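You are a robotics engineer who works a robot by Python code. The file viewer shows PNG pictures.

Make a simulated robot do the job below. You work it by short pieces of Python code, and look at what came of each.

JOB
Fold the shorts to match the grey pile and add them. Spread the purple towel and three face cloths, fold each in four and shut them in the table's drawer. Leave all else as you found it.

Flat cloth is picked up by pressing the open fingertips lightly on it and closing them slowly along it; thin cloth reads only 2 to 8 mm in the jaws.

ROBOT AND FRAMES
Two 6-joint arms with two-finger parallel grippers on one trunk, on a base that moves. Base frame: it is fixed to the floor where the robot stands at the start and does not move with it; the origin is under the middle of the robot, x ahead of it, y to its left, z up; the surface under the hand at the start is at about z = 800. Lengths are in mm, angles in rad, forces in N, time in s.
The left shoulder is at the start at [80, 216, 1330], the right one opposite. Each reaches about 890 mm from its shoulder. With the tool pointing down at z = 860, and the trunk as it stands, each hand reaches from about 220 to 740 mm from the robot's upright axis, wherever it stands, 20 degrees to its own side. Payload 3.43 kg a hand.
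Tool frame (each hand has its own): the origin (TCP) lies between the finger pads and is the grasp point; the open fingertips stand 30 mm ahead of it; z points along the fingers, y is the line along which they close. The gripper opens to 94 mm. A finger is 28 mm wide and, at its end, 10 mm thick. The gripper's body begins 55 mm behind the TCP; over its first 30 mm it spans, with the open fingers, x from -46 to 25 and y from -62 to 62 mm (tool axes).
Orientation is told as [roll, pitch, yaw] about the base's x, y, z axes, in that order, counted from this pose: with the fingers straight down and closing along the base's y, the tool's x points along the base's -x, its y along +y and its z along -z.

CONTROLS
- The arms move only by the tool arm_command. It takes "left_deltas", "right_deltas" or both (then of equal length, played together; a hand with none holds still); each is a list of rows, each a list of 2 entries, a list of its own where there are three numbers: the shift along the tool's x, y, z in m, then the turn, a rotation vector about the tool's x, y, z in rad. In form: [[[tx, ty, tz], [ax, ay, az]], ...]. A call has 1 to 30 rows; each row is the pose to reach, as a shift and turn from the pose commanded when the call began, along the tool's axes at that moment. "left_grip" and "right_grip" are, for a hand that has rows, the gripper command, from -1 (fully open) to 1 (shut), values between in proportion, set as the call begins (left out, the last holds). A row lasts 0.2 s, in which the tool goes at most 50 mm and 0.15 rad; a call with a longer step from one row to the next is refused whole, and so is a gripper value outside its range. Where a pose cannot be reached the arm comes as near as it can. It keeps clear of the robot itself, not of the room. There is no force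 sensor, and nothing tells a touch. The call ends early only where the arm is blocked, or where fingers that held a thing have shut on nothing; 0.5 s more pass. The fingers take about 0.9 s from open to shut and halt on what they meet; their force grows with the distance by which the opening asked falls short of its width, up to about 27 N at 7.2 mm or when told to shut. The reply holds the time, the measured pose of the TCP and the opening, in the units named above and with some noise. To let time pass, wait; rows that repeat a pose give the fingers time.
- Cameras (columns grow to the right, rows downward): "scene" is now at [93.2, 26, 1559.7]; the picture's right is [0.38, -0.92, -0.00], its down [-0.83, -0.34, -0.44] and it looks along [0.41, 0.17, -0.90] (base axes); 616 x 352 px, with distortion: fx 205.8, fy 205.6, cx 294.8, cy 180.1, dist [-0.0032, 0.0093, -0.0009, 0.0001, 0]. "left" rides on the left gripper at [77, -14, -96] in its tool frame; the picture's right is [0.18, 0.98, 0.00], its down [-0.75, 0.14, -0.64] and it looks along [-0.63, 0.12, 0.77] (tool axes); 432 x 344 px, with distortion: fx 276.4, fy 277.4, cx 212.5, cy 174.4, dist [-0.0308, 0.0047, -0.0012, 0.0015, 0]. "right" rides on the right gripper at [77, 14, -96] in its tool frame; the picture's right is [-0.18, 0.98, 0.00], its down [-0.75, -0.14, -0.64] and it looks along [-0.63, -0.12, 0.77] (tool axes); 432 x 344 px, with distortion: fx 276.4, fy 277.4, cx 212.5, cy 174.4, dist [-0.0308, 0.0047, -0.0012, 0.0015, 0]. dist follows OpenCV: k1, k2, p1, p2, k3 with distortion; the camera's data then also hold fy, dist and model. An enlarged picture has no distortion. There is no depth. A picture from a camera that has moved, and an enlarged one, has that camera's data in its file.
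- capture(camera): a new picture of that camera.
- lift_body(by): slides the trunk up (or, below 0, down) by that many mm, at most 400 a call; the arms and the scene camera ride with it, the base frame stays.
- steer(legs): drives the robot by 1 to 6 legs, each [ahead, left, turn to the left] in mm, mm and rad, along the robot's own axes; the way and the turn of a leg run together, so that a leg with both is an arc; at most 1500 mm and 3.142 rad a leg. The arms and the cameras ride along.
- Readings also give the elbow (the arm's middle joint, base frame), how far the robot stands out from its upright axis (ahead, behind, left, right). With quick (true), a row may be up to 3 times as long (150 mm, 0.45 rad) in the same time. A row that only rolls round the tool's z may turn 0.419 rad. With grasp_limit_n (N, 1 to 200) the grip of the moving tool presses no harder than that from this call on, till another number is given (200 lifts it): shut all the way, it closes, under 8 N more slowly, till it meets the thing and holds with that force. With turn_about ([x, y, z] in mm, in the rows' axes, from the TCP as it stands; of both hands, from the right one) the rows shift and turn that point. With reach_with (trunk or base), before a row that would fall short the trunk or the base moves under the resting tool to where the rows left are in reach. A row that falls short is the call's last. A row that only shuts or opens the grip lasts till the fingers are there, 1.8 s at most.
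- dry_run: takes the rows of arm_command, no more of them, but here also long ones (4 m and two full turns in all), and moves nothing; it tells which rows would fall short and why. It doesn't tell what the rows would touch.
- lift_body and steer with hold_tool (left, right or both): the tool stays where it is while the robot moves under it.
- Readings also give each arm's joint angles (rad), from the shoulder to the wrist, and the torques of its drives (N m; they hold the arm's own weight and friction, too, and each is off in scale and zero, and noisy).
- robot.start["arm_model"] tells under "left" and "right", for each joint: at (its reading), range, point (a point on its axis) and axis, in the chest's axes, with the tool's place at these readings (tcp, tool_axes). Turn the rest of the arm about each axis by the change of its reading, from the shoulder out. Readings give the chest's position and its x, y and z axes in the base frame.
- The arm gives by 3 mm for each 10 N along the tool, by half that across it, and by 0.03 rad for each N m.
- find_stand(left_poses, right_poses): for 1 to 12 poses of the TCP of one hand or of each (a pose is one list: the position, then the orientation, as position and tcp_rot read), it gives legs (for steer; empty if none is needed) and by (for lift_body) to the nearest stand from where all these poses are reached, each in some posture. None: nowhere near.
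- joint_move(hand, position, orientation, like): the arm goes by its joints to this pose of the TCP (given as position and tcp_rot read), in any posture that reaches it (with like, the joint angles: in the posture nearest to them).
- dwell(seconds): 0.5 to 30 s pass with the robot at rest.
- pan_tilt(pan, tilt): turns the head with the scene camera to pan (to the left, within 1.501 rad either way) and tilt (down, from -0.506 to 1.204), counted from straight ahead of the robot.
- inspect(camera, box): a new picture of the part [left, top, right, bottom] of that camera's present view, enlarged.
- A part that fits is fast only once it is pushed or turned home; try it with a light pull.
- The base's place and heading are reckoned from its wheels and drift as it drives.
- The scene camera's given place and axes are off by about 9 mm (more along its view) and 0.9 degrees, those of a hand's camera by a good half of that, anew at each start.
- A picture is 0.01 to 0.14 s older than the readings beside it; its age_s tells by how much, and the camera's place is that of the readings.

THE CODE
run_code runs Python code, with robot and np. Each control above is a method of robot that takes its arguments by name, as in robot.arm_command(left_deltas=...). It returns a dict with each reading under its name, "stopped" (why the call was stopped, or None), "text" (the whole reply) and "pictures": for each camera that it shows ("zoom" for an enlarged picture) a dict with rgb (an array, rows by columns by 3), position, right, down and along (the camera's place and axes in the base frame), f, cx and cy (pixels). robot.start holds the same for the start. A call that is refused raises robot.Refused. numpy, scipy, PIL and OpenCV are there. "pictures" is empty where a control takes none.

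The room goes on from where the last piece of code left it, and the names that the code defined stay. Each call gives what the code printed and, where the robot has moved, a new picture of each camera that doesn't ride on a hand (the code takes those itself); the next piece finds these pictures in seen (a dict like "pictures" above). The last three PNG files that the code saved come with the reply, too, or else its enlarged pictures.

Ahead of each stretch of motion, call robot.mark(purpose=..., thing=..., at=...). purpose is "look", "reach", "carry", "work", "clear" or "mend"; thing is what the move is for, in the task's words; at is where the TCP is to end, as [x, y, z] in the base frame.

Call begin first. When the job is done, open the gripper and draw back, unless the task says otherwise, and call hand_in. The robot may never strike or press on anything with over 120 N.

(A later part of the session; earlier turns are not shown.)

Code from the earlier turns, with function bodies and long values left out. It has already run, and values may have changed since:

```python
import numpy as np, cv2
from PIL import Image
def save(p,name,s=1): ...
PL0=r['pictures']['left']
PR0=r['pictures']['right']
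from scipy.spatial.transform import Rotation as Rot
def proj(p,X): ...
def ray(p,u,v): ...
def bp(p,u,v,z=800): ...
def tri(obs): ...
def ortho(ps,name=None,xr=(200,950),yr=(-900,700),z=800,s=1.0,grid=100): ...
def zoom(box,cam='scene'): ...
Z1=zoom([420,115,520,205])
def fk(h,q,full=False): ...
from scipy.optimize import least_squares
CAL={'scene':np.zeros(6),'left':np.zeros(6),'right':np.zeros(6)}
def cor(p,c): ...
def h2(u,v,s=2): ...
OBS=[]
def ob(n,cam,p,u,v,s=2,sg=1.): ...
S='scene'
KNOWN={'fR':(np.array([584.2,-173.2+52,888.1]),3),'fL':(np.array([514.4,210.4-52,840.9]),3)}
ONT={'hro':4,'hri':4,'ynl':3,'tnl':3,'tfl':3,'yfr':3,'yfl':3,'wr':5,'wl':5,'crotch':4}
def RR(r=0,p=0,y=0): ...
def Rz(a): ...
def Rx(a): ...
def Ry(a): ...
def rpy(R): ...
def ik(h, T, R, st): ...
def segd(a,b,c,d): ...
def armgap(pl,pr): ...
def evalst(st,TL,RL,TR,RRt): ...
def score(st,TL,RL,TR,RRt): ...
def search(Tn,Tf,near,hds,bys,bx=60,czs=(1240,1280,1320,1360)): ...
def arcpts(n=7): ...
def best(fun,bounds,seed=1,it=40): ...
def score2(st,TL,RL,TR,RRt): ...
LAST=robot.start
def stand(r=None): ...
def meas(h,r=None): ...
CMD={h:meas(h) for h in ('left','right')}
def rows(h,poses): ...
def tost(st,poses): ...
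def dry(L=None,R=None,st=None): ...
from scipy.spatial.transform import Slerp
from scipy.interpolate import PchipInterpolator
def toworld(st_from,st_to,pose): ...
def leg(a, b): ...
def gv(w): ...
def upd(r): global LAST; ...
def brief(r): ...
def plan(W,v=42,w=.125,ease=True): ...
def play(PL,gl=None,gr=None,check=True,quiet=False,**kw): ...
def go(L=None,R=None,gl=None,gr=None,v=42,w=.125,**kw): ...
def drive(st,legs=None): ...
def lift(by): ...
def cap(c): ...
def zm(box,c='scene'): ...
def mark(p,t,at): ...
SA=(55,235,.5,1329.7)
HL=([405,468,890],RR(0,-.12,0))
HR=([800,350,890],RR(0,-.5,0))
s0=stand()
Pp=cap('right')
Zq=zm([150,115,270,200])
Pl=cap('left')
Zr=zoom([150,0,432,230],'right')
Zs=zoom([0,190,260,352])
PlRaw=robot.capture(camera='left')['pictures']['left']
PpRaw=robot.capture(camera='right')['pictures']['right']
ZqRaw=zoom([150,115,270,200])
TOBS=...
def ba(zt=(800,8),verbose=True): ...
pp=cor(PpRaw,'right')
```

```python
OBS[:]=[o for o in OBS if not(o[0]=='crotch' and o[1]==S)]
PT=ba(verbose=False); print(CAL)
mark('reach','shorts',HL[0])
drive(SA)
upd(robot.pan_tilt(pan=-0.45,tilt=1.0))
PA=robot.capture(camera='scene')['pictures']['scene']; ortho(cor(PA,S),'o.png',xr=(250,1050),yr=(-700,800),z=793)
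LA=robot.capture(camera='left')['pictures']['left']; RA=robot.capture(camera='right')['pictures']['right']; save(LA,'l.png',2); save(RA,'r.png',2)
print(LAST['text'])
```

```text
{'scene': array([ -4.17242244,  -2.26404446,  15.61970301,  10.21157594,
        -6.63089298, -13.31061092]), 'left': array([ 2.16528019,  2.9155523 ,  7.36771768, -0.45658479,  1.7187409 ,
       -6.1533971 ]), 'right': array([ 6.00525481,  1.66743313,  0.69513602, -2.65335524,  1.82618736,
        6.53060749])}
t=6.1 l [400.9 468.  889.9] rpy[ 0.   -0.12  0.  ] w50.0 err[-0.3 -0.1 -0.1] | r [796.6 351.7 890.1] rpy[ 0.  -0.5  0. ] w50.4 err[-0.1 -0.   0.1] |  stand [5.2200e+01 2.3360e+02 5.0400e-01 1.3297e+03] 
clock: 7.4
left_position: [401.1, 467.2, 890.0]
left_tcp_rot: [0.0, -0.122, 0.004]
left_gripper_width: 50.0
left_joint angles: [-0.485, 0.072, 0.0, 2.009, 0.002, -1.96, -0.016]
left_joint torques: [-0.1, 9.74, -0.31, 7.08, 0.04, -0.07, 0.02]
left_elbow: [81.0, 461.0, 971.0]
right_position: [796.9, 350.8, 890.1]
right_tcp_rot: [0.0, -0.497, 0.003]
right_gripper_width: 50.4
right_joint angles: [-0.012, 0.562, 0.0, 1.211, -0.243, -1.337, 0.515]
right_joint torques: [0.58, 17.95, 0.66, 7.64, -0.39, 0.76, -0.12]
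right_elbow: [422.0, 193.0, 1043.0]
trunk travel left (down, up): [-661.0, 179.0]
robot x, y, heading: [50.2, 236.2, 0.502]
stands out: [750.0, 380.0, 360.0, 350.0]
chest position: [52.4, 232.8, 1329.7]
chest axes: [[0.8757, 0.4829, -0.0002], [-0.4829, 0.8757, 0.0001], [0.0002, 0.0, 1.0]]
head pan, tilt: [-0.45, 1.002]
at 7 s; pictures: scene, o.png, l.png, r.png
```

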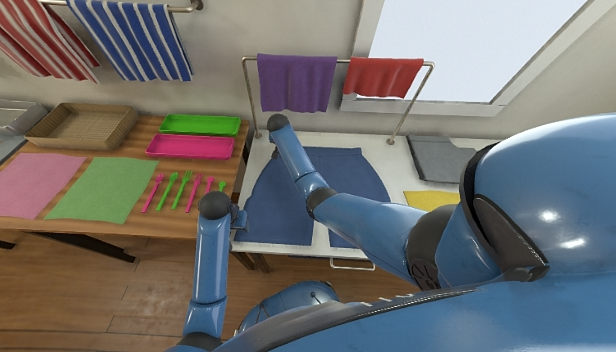

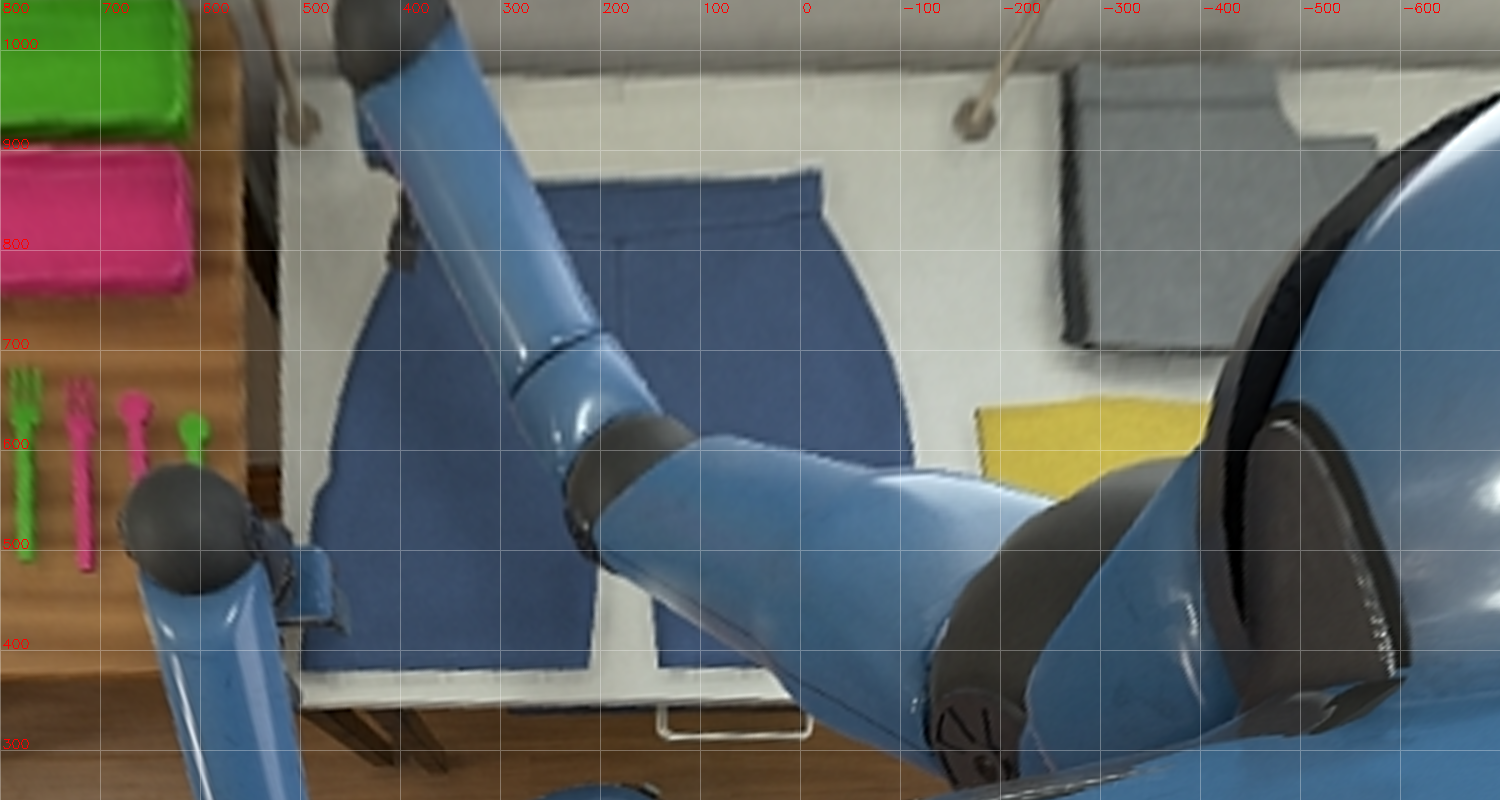

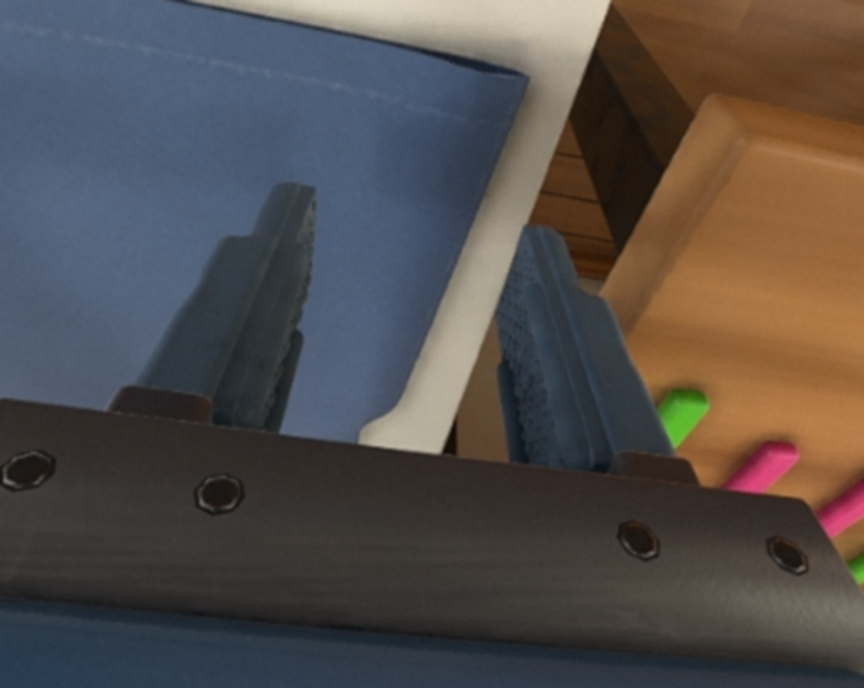

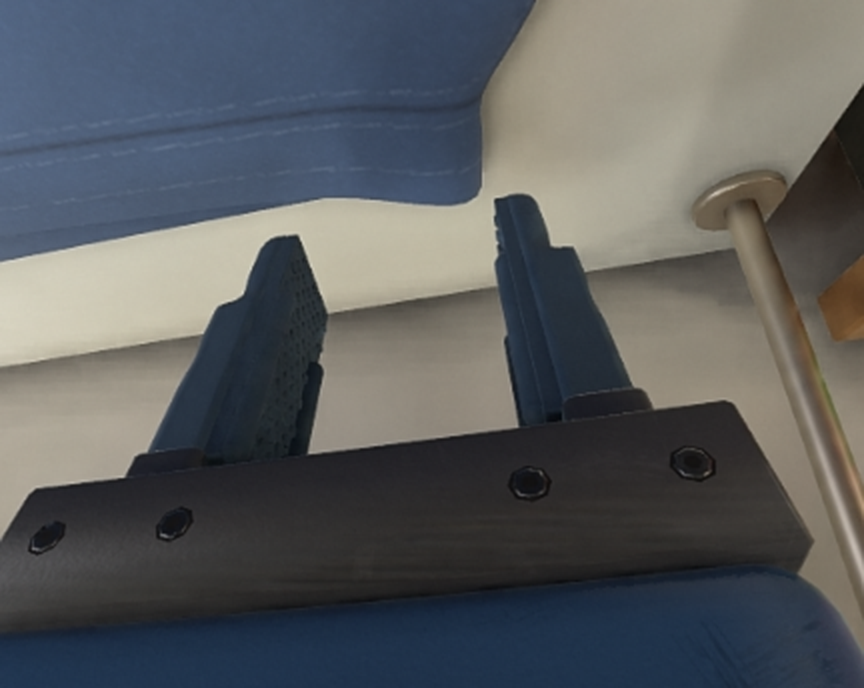

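```python
a=ortho(cor(LA,'left'),'l.png',xr=(340,600),yr=(340,600),z=795,s=3,grid=20)
b=ortho(cor(RA,'right'),'r.png',xr=(740,1000),yr=(280,540),z=795,s=3,grid=20)
ZA=zoom([200,130,330,270]); save(ZA,'z1.png',2)
```

```text
at 7 s; pictures: l.png, r.png, z1.png
```

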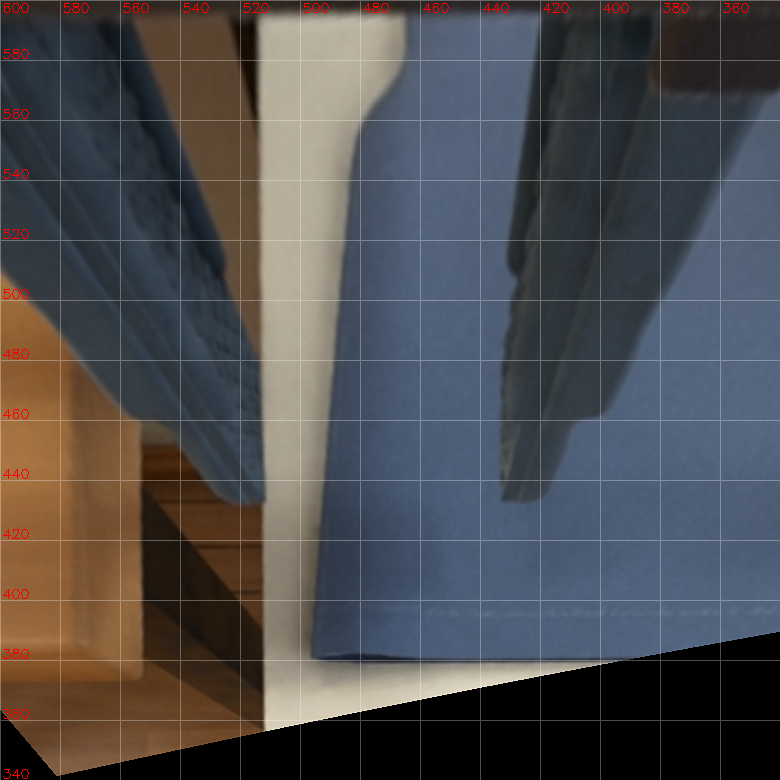

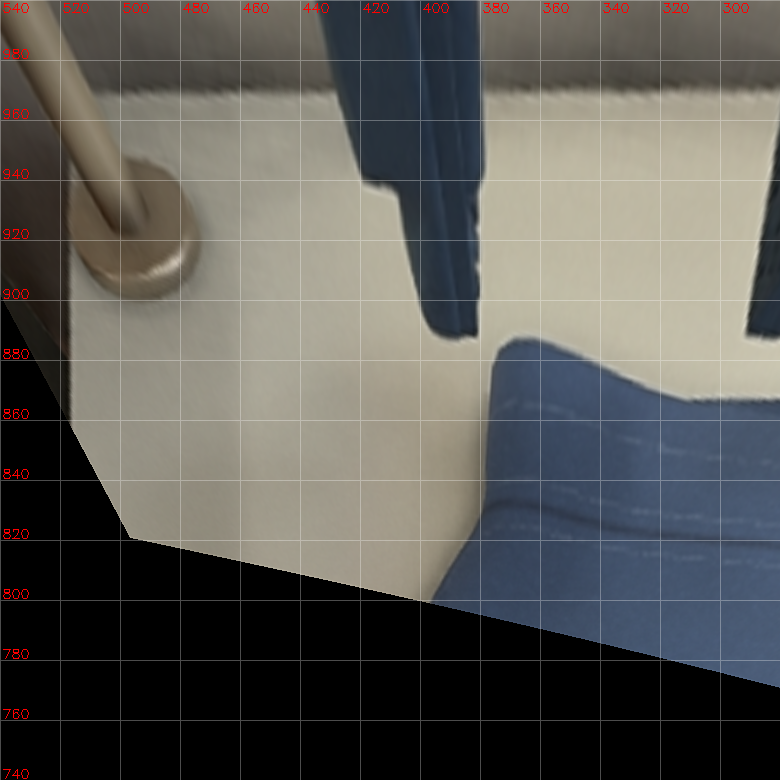

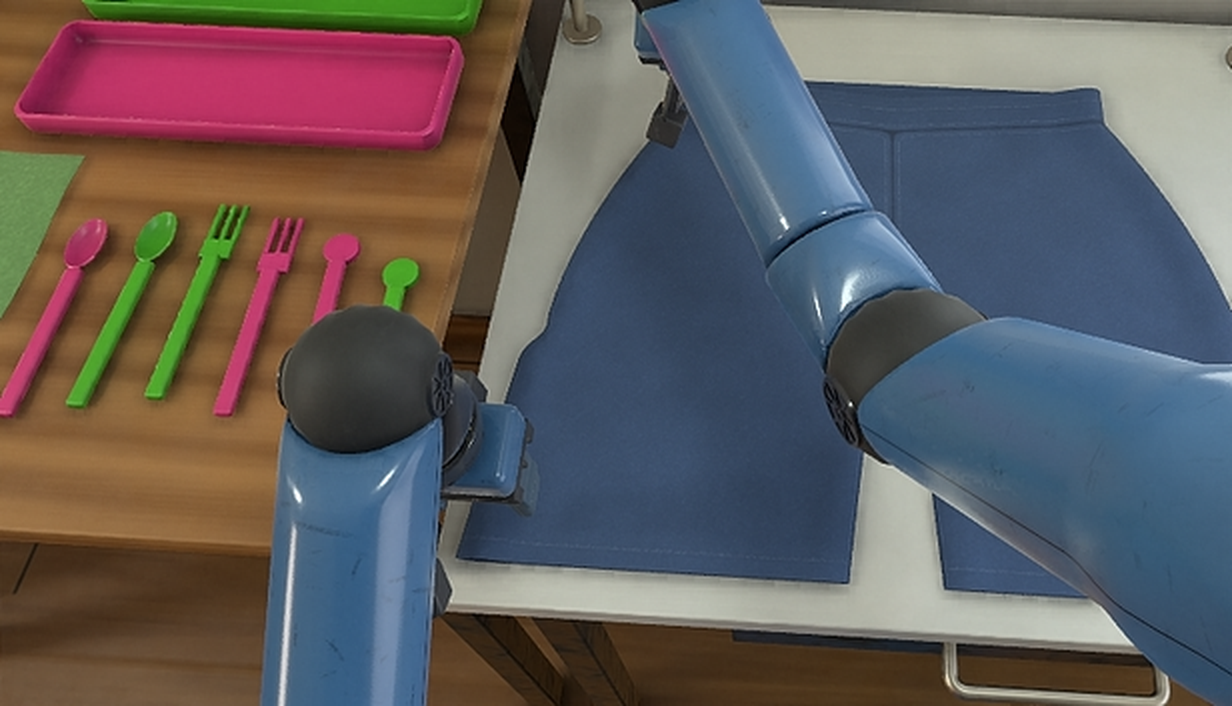

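```python
def tq(r=None):
    r=r or LAST; print('tq L',r['left_joint torques'],'R',r['right_joint torques'])
def sync():
    for h in CMD: CMD[h]=meas(h)
def follow(s0):
    s1=stand()
    for h in CMD: CMD[h]=toworld(s0,s1,CMD[h])
follow((52.2,233.6,.504,1329.7))
GL=RR(0,-.12,0); GR=RR(0,-.5,0)
mark('reach','shorts',[406,466,827])
go([([406,466,828],GL)],[([836,356,845],GR),([838,356,829],GR)][1:],v=25)
tq()
LB=robot.capture(camera='left')['pictures']['left']; RB=robot.capture(camera='right')['pictures']['right']; save(LB,'l.png',2); save(RB,'r.png',2)
```

```text
t=8.7 l [405.4 466.2 833. ] rpy[-0.   -0.13  0.  ] w49.8 err[-0.6  0.2  5. ] | r [836.7 356.9 835.5] rpy[-0.  -0.5  0. ] w50.5 err[-1.3  0.9  6.5] |  stand [4.8900e+01 2.3230e+02 5.0400e-01 1.3301e+03] 
tq L [-0.52, 4.4, -0.2, 3.53, 0.17, -0.46, -0.01] R [0.65, 14.9, 0.18, 5.28, -0.02, 0.66, -0.05]
at 9 s; pictures: scene, l.png, r.png
```

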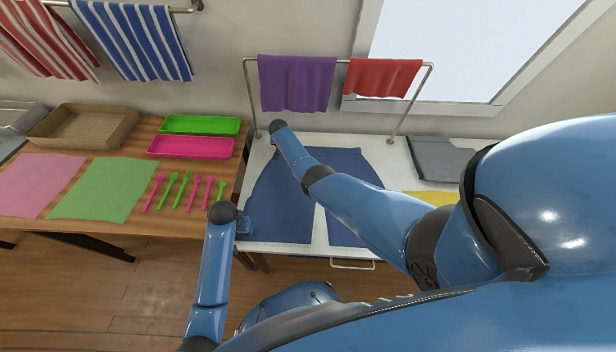

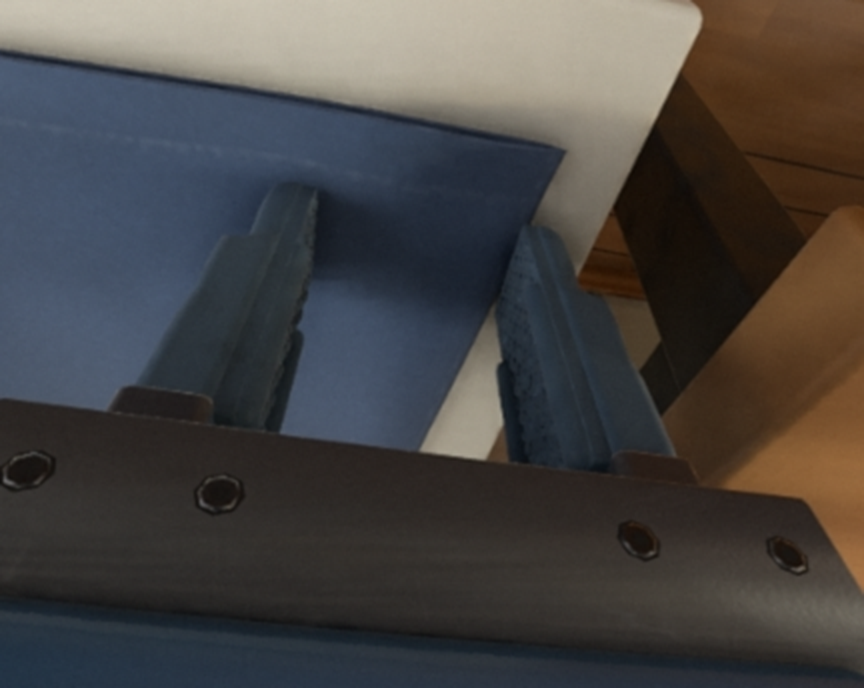

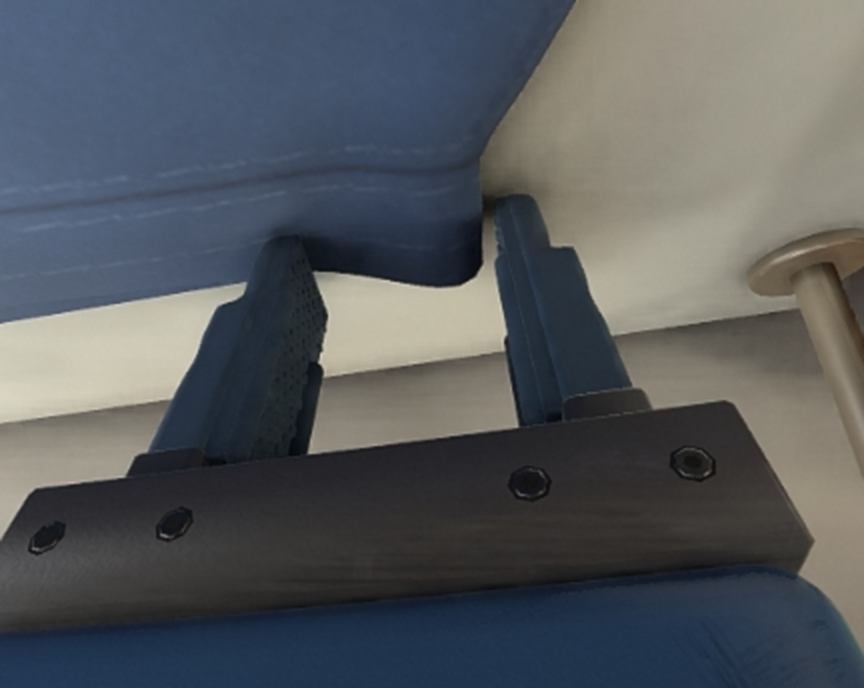

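```python
mark('work','shorts',[406,466,831])
play({'left':[([406,466,831.5],GL)]*6,'right':[([838,356,831.5],GR)]*6},gl=0,gr=0,check=False,grasp_limit_n=7)
tq()
def hands(tag=''):
    l=robot.capture(camera='left')['pictures']['left']; r=robot.capture(camera='right')['pictures']['right']
    im=np.hstack([np.array(r['rgb'])[::-1,::-1],np.array(l['rgb'])[::-1,::-1]][::-1]).astype(np.uint8)
    Image.fromarray(im).resize((im.shape[1]*2,im.shape[0]*2),Image.LANCZOS).save('h%s.png'%tag); return l,r
hands();
```

```text
t=12.4 l [406.  466.  833.8] rpy[ 0.   -0.12  0.  ] w7.1 err[0.  0.  2.3] | r [837.6 355.8 835.8] rpy[-0.  -0.5 -0. ] w8.7 err[-0.4 -0.2  4.3] |  stand [5.0600e+01 2.3250e+02 5.0400e-01 1.3297e+03] 
tq L [0.39, 7.37, -0.23, 5.24, -0.12, -0.38, -0.05] R [-0.24, 15.32, 0.48, 5.38, 0.16, 0.45, -0.15]
at 12 s; pictures: scene, h.png
```

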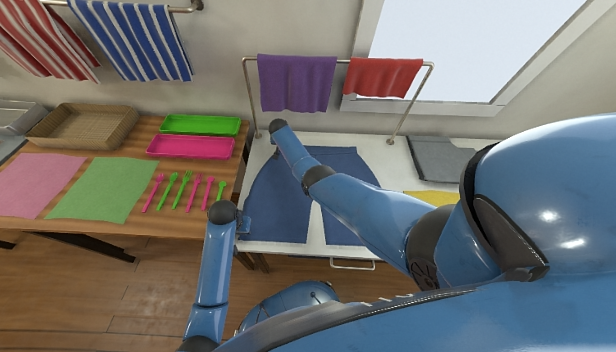

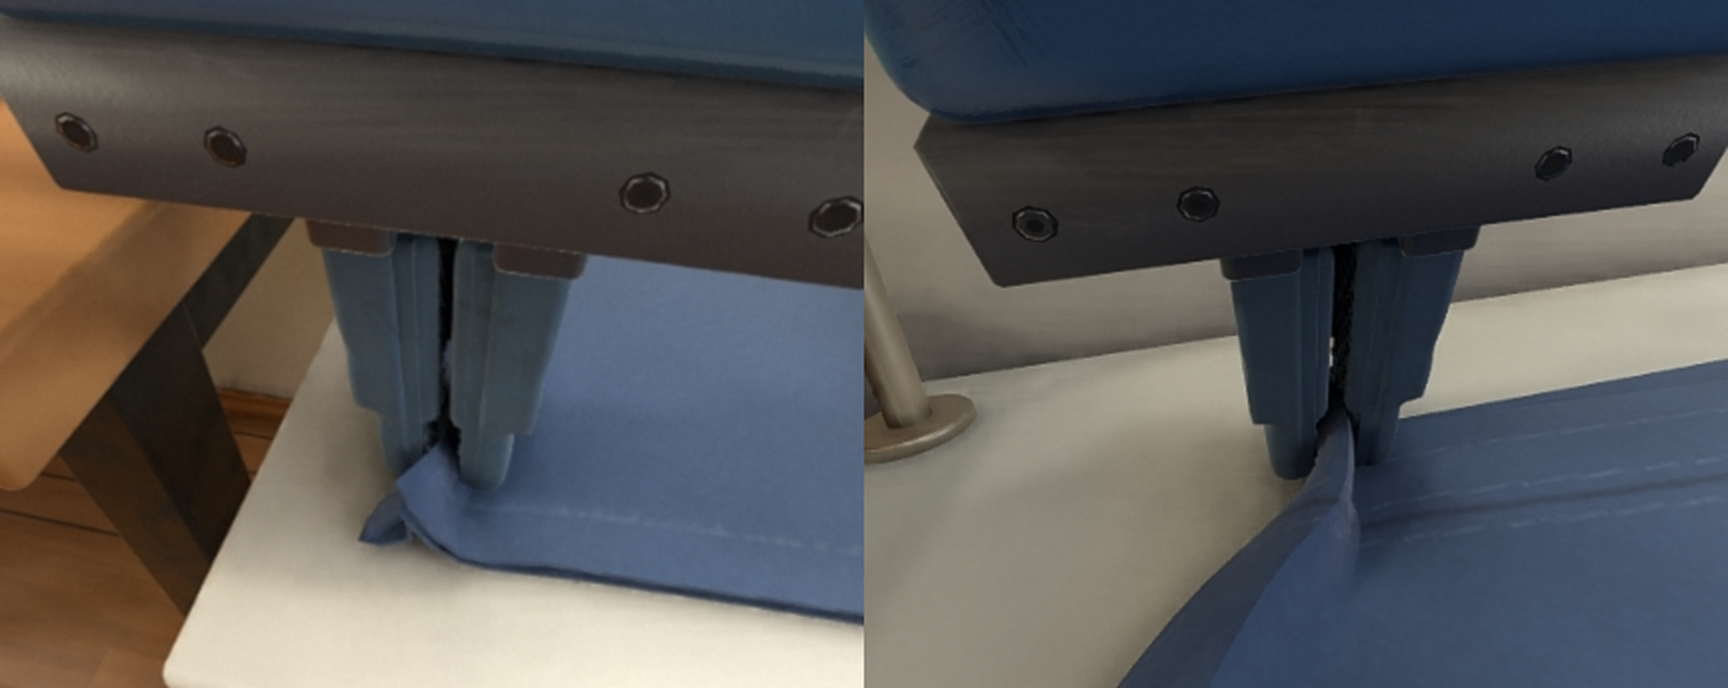

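```python
def top(name='o.png',xr=(300,1020),yr=(-640,560),z=803,s=1.3,grid=50,tiles=(2,2),ret=False):
    # sharp top view from enlarged scene pictures
    p=cap(S); ps=[p]
    xs=np.linspace(*xr,tiles[0]+1); ys=np.linspace(*yr,tiles[1]+1); H,W=np.array(p['rgb']).shape[:2]
    for i in range(tiles[0]):
        for j in range(tiles[1]):
            uv=proj(p,[[x,y,z] for x in xs[i:i+2] for y in ys[j:j+2]])
            b=[max(0,uv[:,0].min()-2),max(0,uv[:,1].min()-2),min(W,uv[:,0].max()+2),min(H,uv[:,1].max()+2)]
            if b[2]-b[0]>10 and b[3]-b[1]>10: ps.append(zm([int(v) for v in b]))
    ps=[ps[0]]+sorted(ps[1:],key=lambda q:q['f'])
    raw=ortho(ps,name,xr=xr,yr=yr,z=z,s=s,grid=grid)
    if ret: return raw,ps
top()
```

```text
at 12 s; pictures: o.png
```

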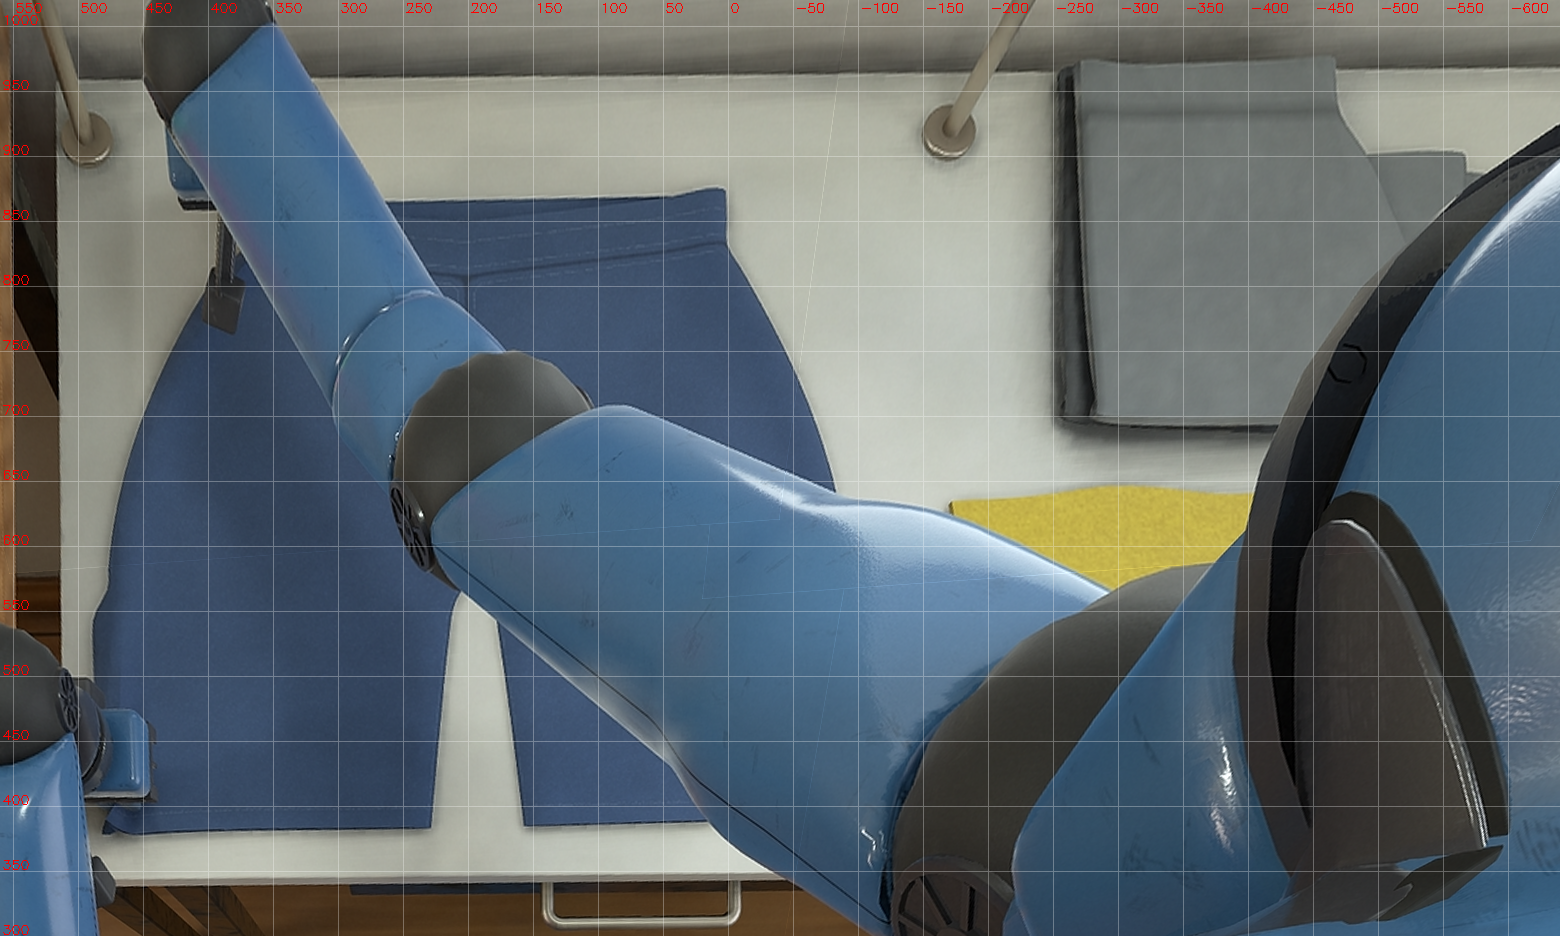

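```python
def tip(p,R): return (np.array(p,float)-29*R[:,2],R)
SA=stand()
for SB in [(50,-105,.6,1329.7),(45,-115,.62,1329.7),(50,-125,.62,1329.7)]:
  N1=tip([412,342,1012],RR(-.15,-.7,0)); F1=tip([846,328,888],RR(0,-.5,0))
  N2=toworld(SA,SB,N1); F2=toworld(SA,SB,F1)
  print('tips after steer',(N2[0]+29*N2[1][:,2]).round(),(F2[0]+29*F2[1][:,2]).round())
  print(np.round(evalst(SA,*N1,*F1),2),dry([tip([409,440,900],RR(-.05,-.4,0)),N1],[tip([848,348,850],GR),F1]))
  for rn,pn,pf in [(-.3,.35,.4),(-.15,.35,.35),(0,.3,.35)]:
    N3=tip([410,-76,812],RR(rn,-pn,0)); F3=tip([848,48,815],RR(0,-pf,0))
    print('  ',np.round(evalst(SB,*N3,*F3) or 0,2),dry([N2,tip([410,-45,920],RR(rn,-.55,0)),N3],[F2,tip([848,55,860],F3[1]),F3],SB)[:120])
```

```text
tips after steer [ 399.   39. 1012.] [833.  66. 888.]
[9.0000e-02 6.7000e-01 3.8811e+02 7.1000e+01 4.3020e+01 9.6677e+02] every row is in reach
   [5.8000e-01 6.7000e-01 2.0919e+02 1.9850e+01 6.7860e+01 9.6847e+02] every row is in reach
   [5.1000e-01 5.8000e-01 2.0560e+02 1.3200e+01 6.2750e+01 9.7017e+02] left hand would fall short: row 3 (row 3: the arm would meet the robot's body; short by 49.0 mm and 0.087 rad; no clear 
   [3.9000e-01 5.8000e-01 1.8955e+02 1.3200e+01 4.0160e+01 9.7518e+02] left hand would fall short: row 2, 3 (row 2: the arm would meet the robot's body; short by 36.0 mm and 0.052 rad; no cle
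tips after steer [ 391.   36. 1012.] [824.  72. 888.]
[9.0000e-02 6.7000e-01 3.8811e+02 7.1000e+01 4.3020e+01 9.6677e+02] every row is in reach
   [5.7000e-01 6.1000e-01 2.0516e+02 1.5300e+01 7.4110e+01 9.6917e+02] every row is in reach
   [5.2000e-01 5.0000e-01 2.0245e+02 8.6500e+00 7.1280e+01 9.7083e+02] left hand would fall short: row 3 (row 3: the arm would meet the robot's body; short by 73.0 mm and 0.14 rad; no clear p
   [4.0000e-01 5.0000e-01 1.8709e+02 8.6500e+00 4.9030e+01 9.7588e+02] left hand would fall short: row 2, 3 (row 2: the arm would meet the robot's body; short by 31.0 mm and 0.052 rad; no cle
tips after steer [ 396.   26. 1012.] [829.  62. 888.]
[9.0000e-02 6.7000e-01 3.8811e+02 7.1000e+01 4.3020e+01 9.6677e+02] every row is in reach
   [5.7000e-01 6.0000e-01 2.1108e+02 1.4730e+01 7.9400e+01 9.6816e+02] every row is in reach
   [5.1000e-01 4.9000e-01 2.0903e+02 8.1700e+00 7.6440e+01 9.6951e+02] left hand would fall short: row 3 (row 3: the arm would meet the robot's body; short by 26.0 mm and 0.052 rad; no clear 
   [4.0000e-01 4.9000e-01 1.9428e+02 8.1700e+00 5.3550e+01 9.7390e+02] left hand would fall short: row 2, 3 (row 2: the arm would meet the robot's body; short by 15.0 mm and 0.017 rad; no cle
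at 12 s; pictures: scene
```

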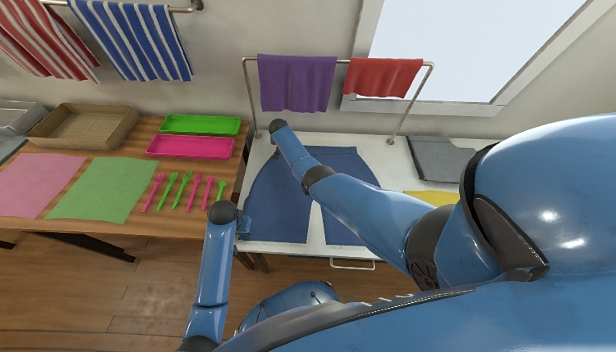

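```python
SB=(60,-112,.58,1329.7)
N1=tip([412,342,1010],RR(-.15,-.7,0)); F1=tip([852,330,884],RR(0,-.5,0))
N2=toworld(SA,SB,N1); F2=toworld(SA,SB,F1)
print((N2[0]+29*N2[1][:,2]).round(),(F2[0]+29*F2[1][:,2]).round())
N3=tip([410,-76,812],RR(-.27,-.33,0)); F3=tip([850,48,815],RR(0,-.42,0))
t=dry([N2,tip([410,-45,920],RR(-.27,-.55,0)),N3],[F2,tip([850,55,860],F3[1]),F3],SB); print(t)
assert 'every row' in t
mark('work','shorts',N1[0])
go([tip([410,440,900],RR(-.05,-.4,0)),N1],[tip([852,350,842],GR),F1],gl=0,gr=0,v=32,grasp_limit_n=200)
hands();
```

```text
[ 412.   25. 1010.] [852.  46. 884.]
every row is in reach
t=14.8 l [ 393.4  346.4 1031.3] rpy[-0.15 -0.7   0.  ] w5.7 err[-0.1  0.1 -0.6] | r [837.8 330.2 909.5] rpy[-0.  -0.5 -0. ] w4.5 err[-0.3  0.2  0.1] |  stand [5.2700e+01 2.3310e+02 5.0400e-01 1.3296e+03]
at 15 s; pictures: scene, h.png
```

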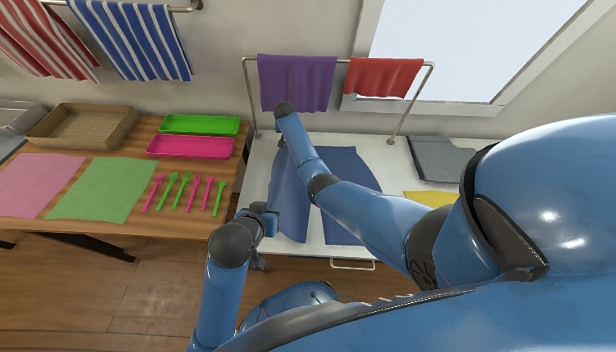

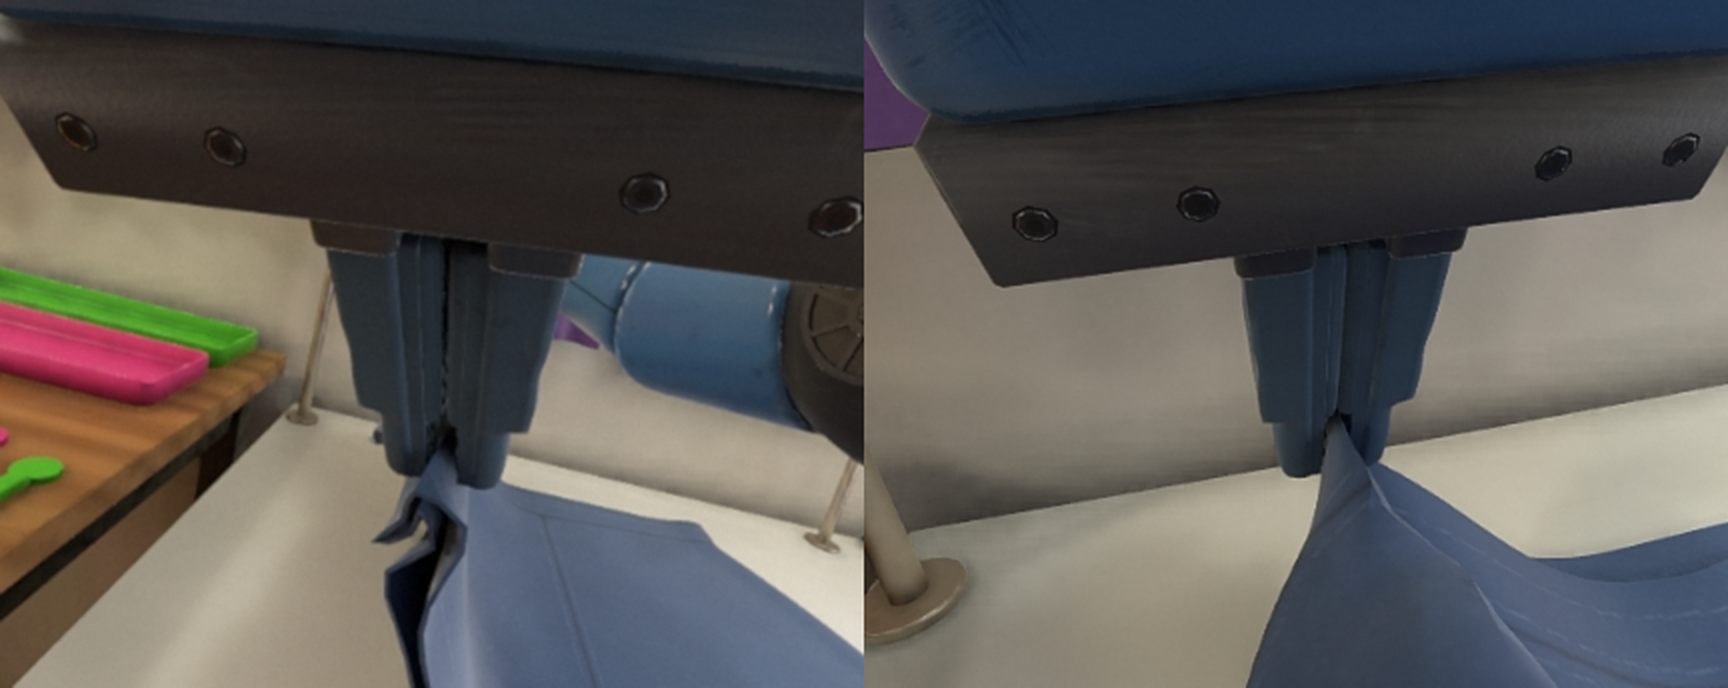

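```python
save(zm([220,110,400,270]),'z1.png',2)
mark('work','shorts',N2[0])
drive(SB)
hands(); save(zm([130,100,330,290]),'z2.png',2)
```

```text
t=18.3 l [ 389.1   36.7 1031.6] rpy[-0.15 -0.7   0.08] w5.6 err[-0.3 -0.3 -0.3] | r [833.8  53.7 909.5] rpy[-0.   -0.5   0.07] w4.5 err[-0.2 -0.1  0.1] |  stand [ 5.8000e+01 -1.0140e+02  5.7900e-01  1.3296e+03]
at 19 s; pictures: scene, z1.png, h.png, z2.png
```

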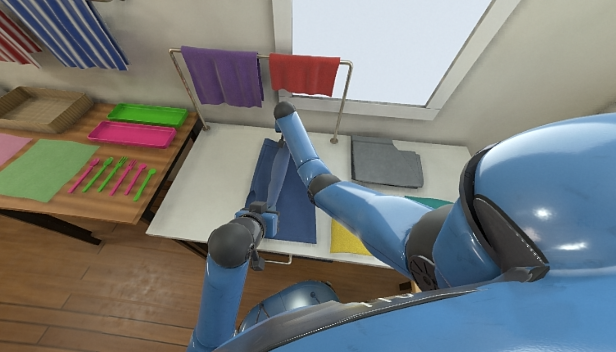

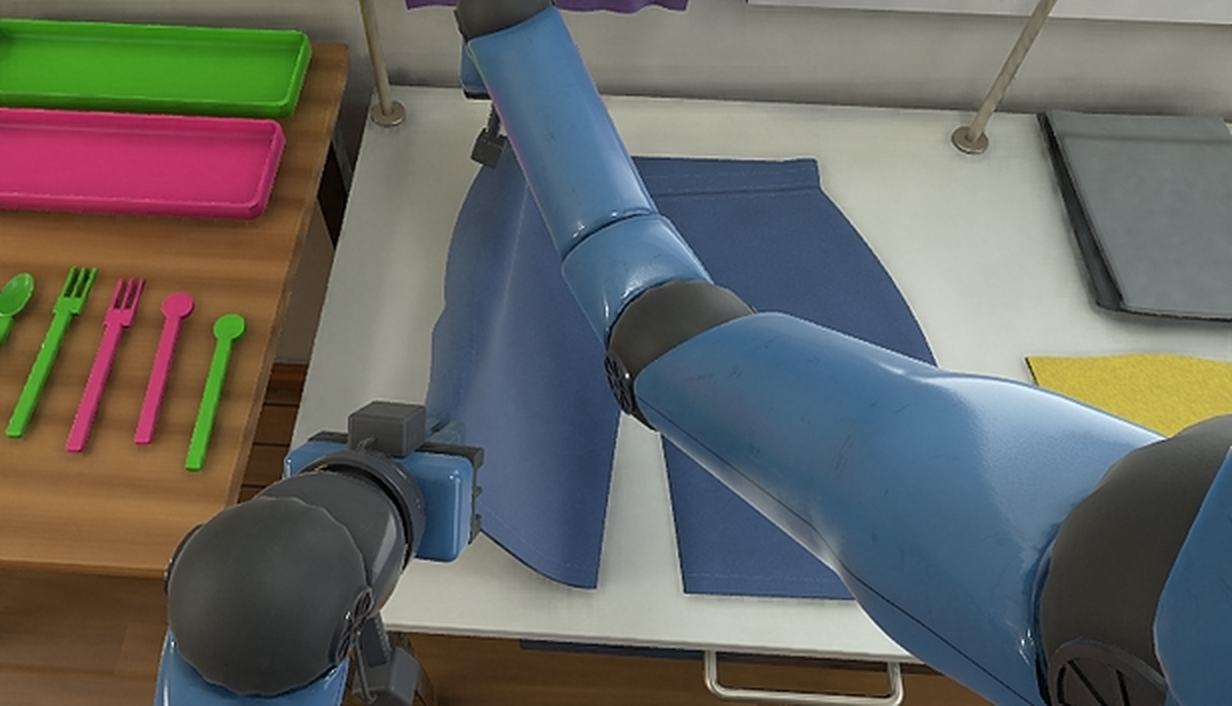

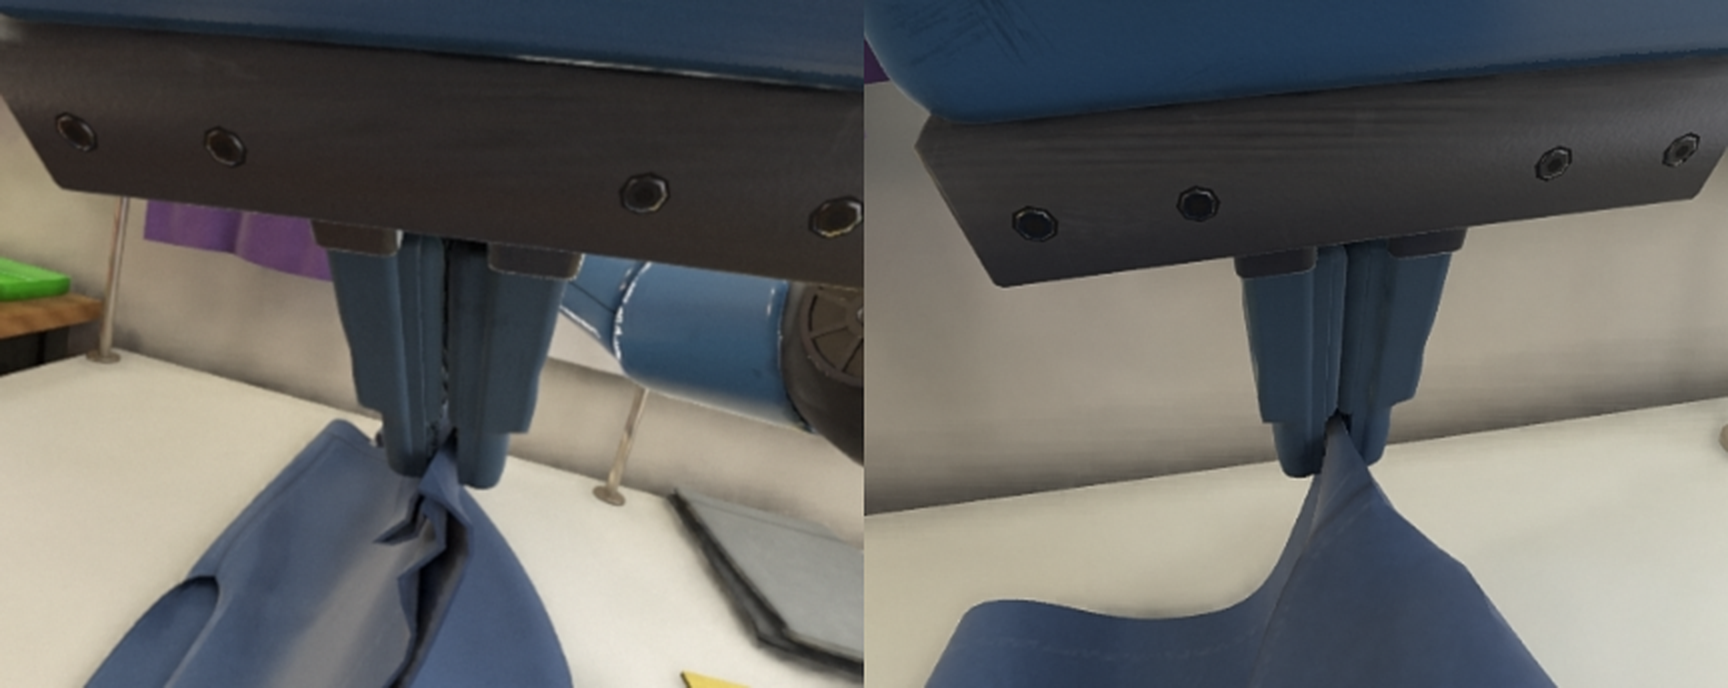

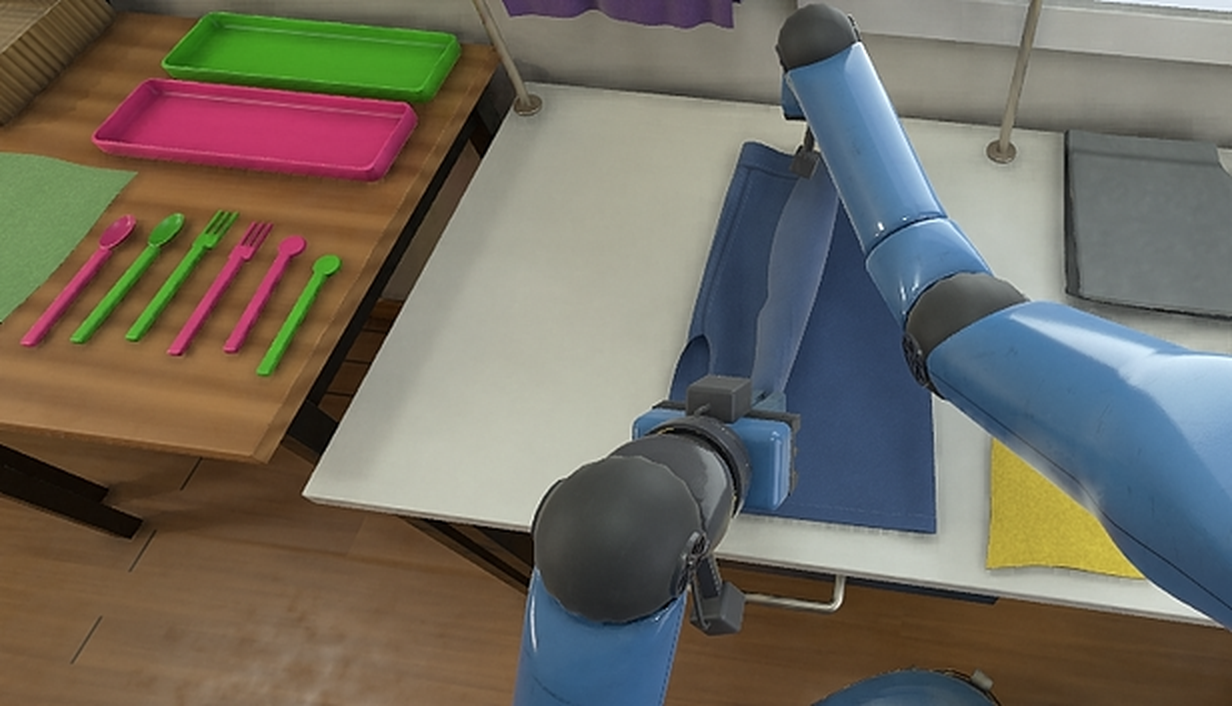

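```python
top(xr=(300,1020),yr=(-700,400))
```

```text
at 19 s; pictures: o.png
```

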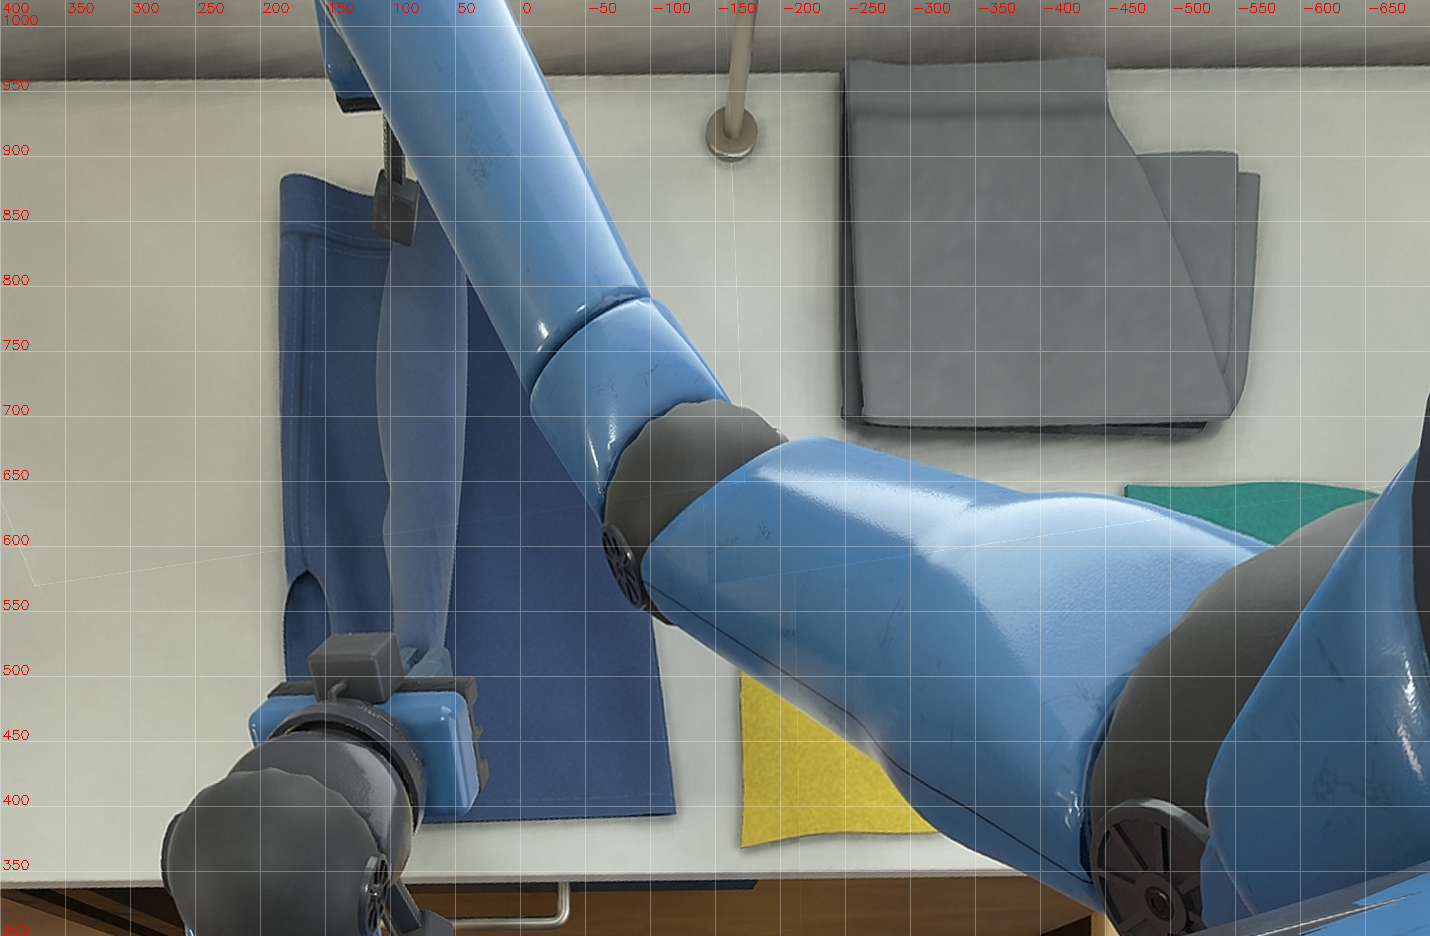

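```python
Na=tip([418,182,1062],RR(-.15,-.95,0)); Fa=tip([852,185,948],RR(0,-.65,0))
Nb=tip([420,60,945],RR(-.25,-.6,0)); Fb=tip([852,122,885],RR(0,-.55,0))
N3=tip([422,-70,814],RR(-.3,-.33,0)); F3=tip([852,58,818],RR(0,-.45,0))
st=stand()
for n,f in ((Na,Fa),(Nb,Fb),(N3,F3)): print(np.round(evalst(st,*n,*f) or 0,2))
print(dry([Na,Nb,N3],[Fa,Fb,F3]))
```

```text
[3.0000e-02 7.1000e-01 4.0770e+02 2.3530e+01 1.0828e+02 9.6600e+02]
[2.6000e-01 7.8000e-01 3.3703e+02 3.0380e+01 7.6030e+01 9.6562e+02]
[5.5000e-01 7.1000e-01 2.0936e+02 2.3650e+01 5.0400e+01 9.6882e+02]
every row is in reach
at 19 s; pictures: scene
```

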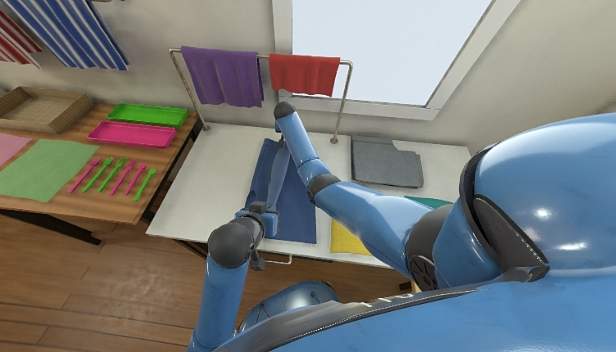

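```python
mark('mend','shorts',Na[0])
go([Na],[Fa],v=32)
hands(); top(xr=(300,1020),yr=(-300,400))
```

```text
t=20.6 l [ 393.9  184.  1078.8] rpy[-0.15 -0.96  0.  ] w5.6 err[-0.8 -2.3  0.1] | r [834.  183.7 970.9] rpy[-0.01 -0.65  0.  ] w4.5 err[-0.4 -1.3 -0.2] |  stand [ 5.8200e+01 -1.0370e+02  5.7900e-01  1.3296e+03]
at 22 s; pictures: scene, h.png, o.png
```

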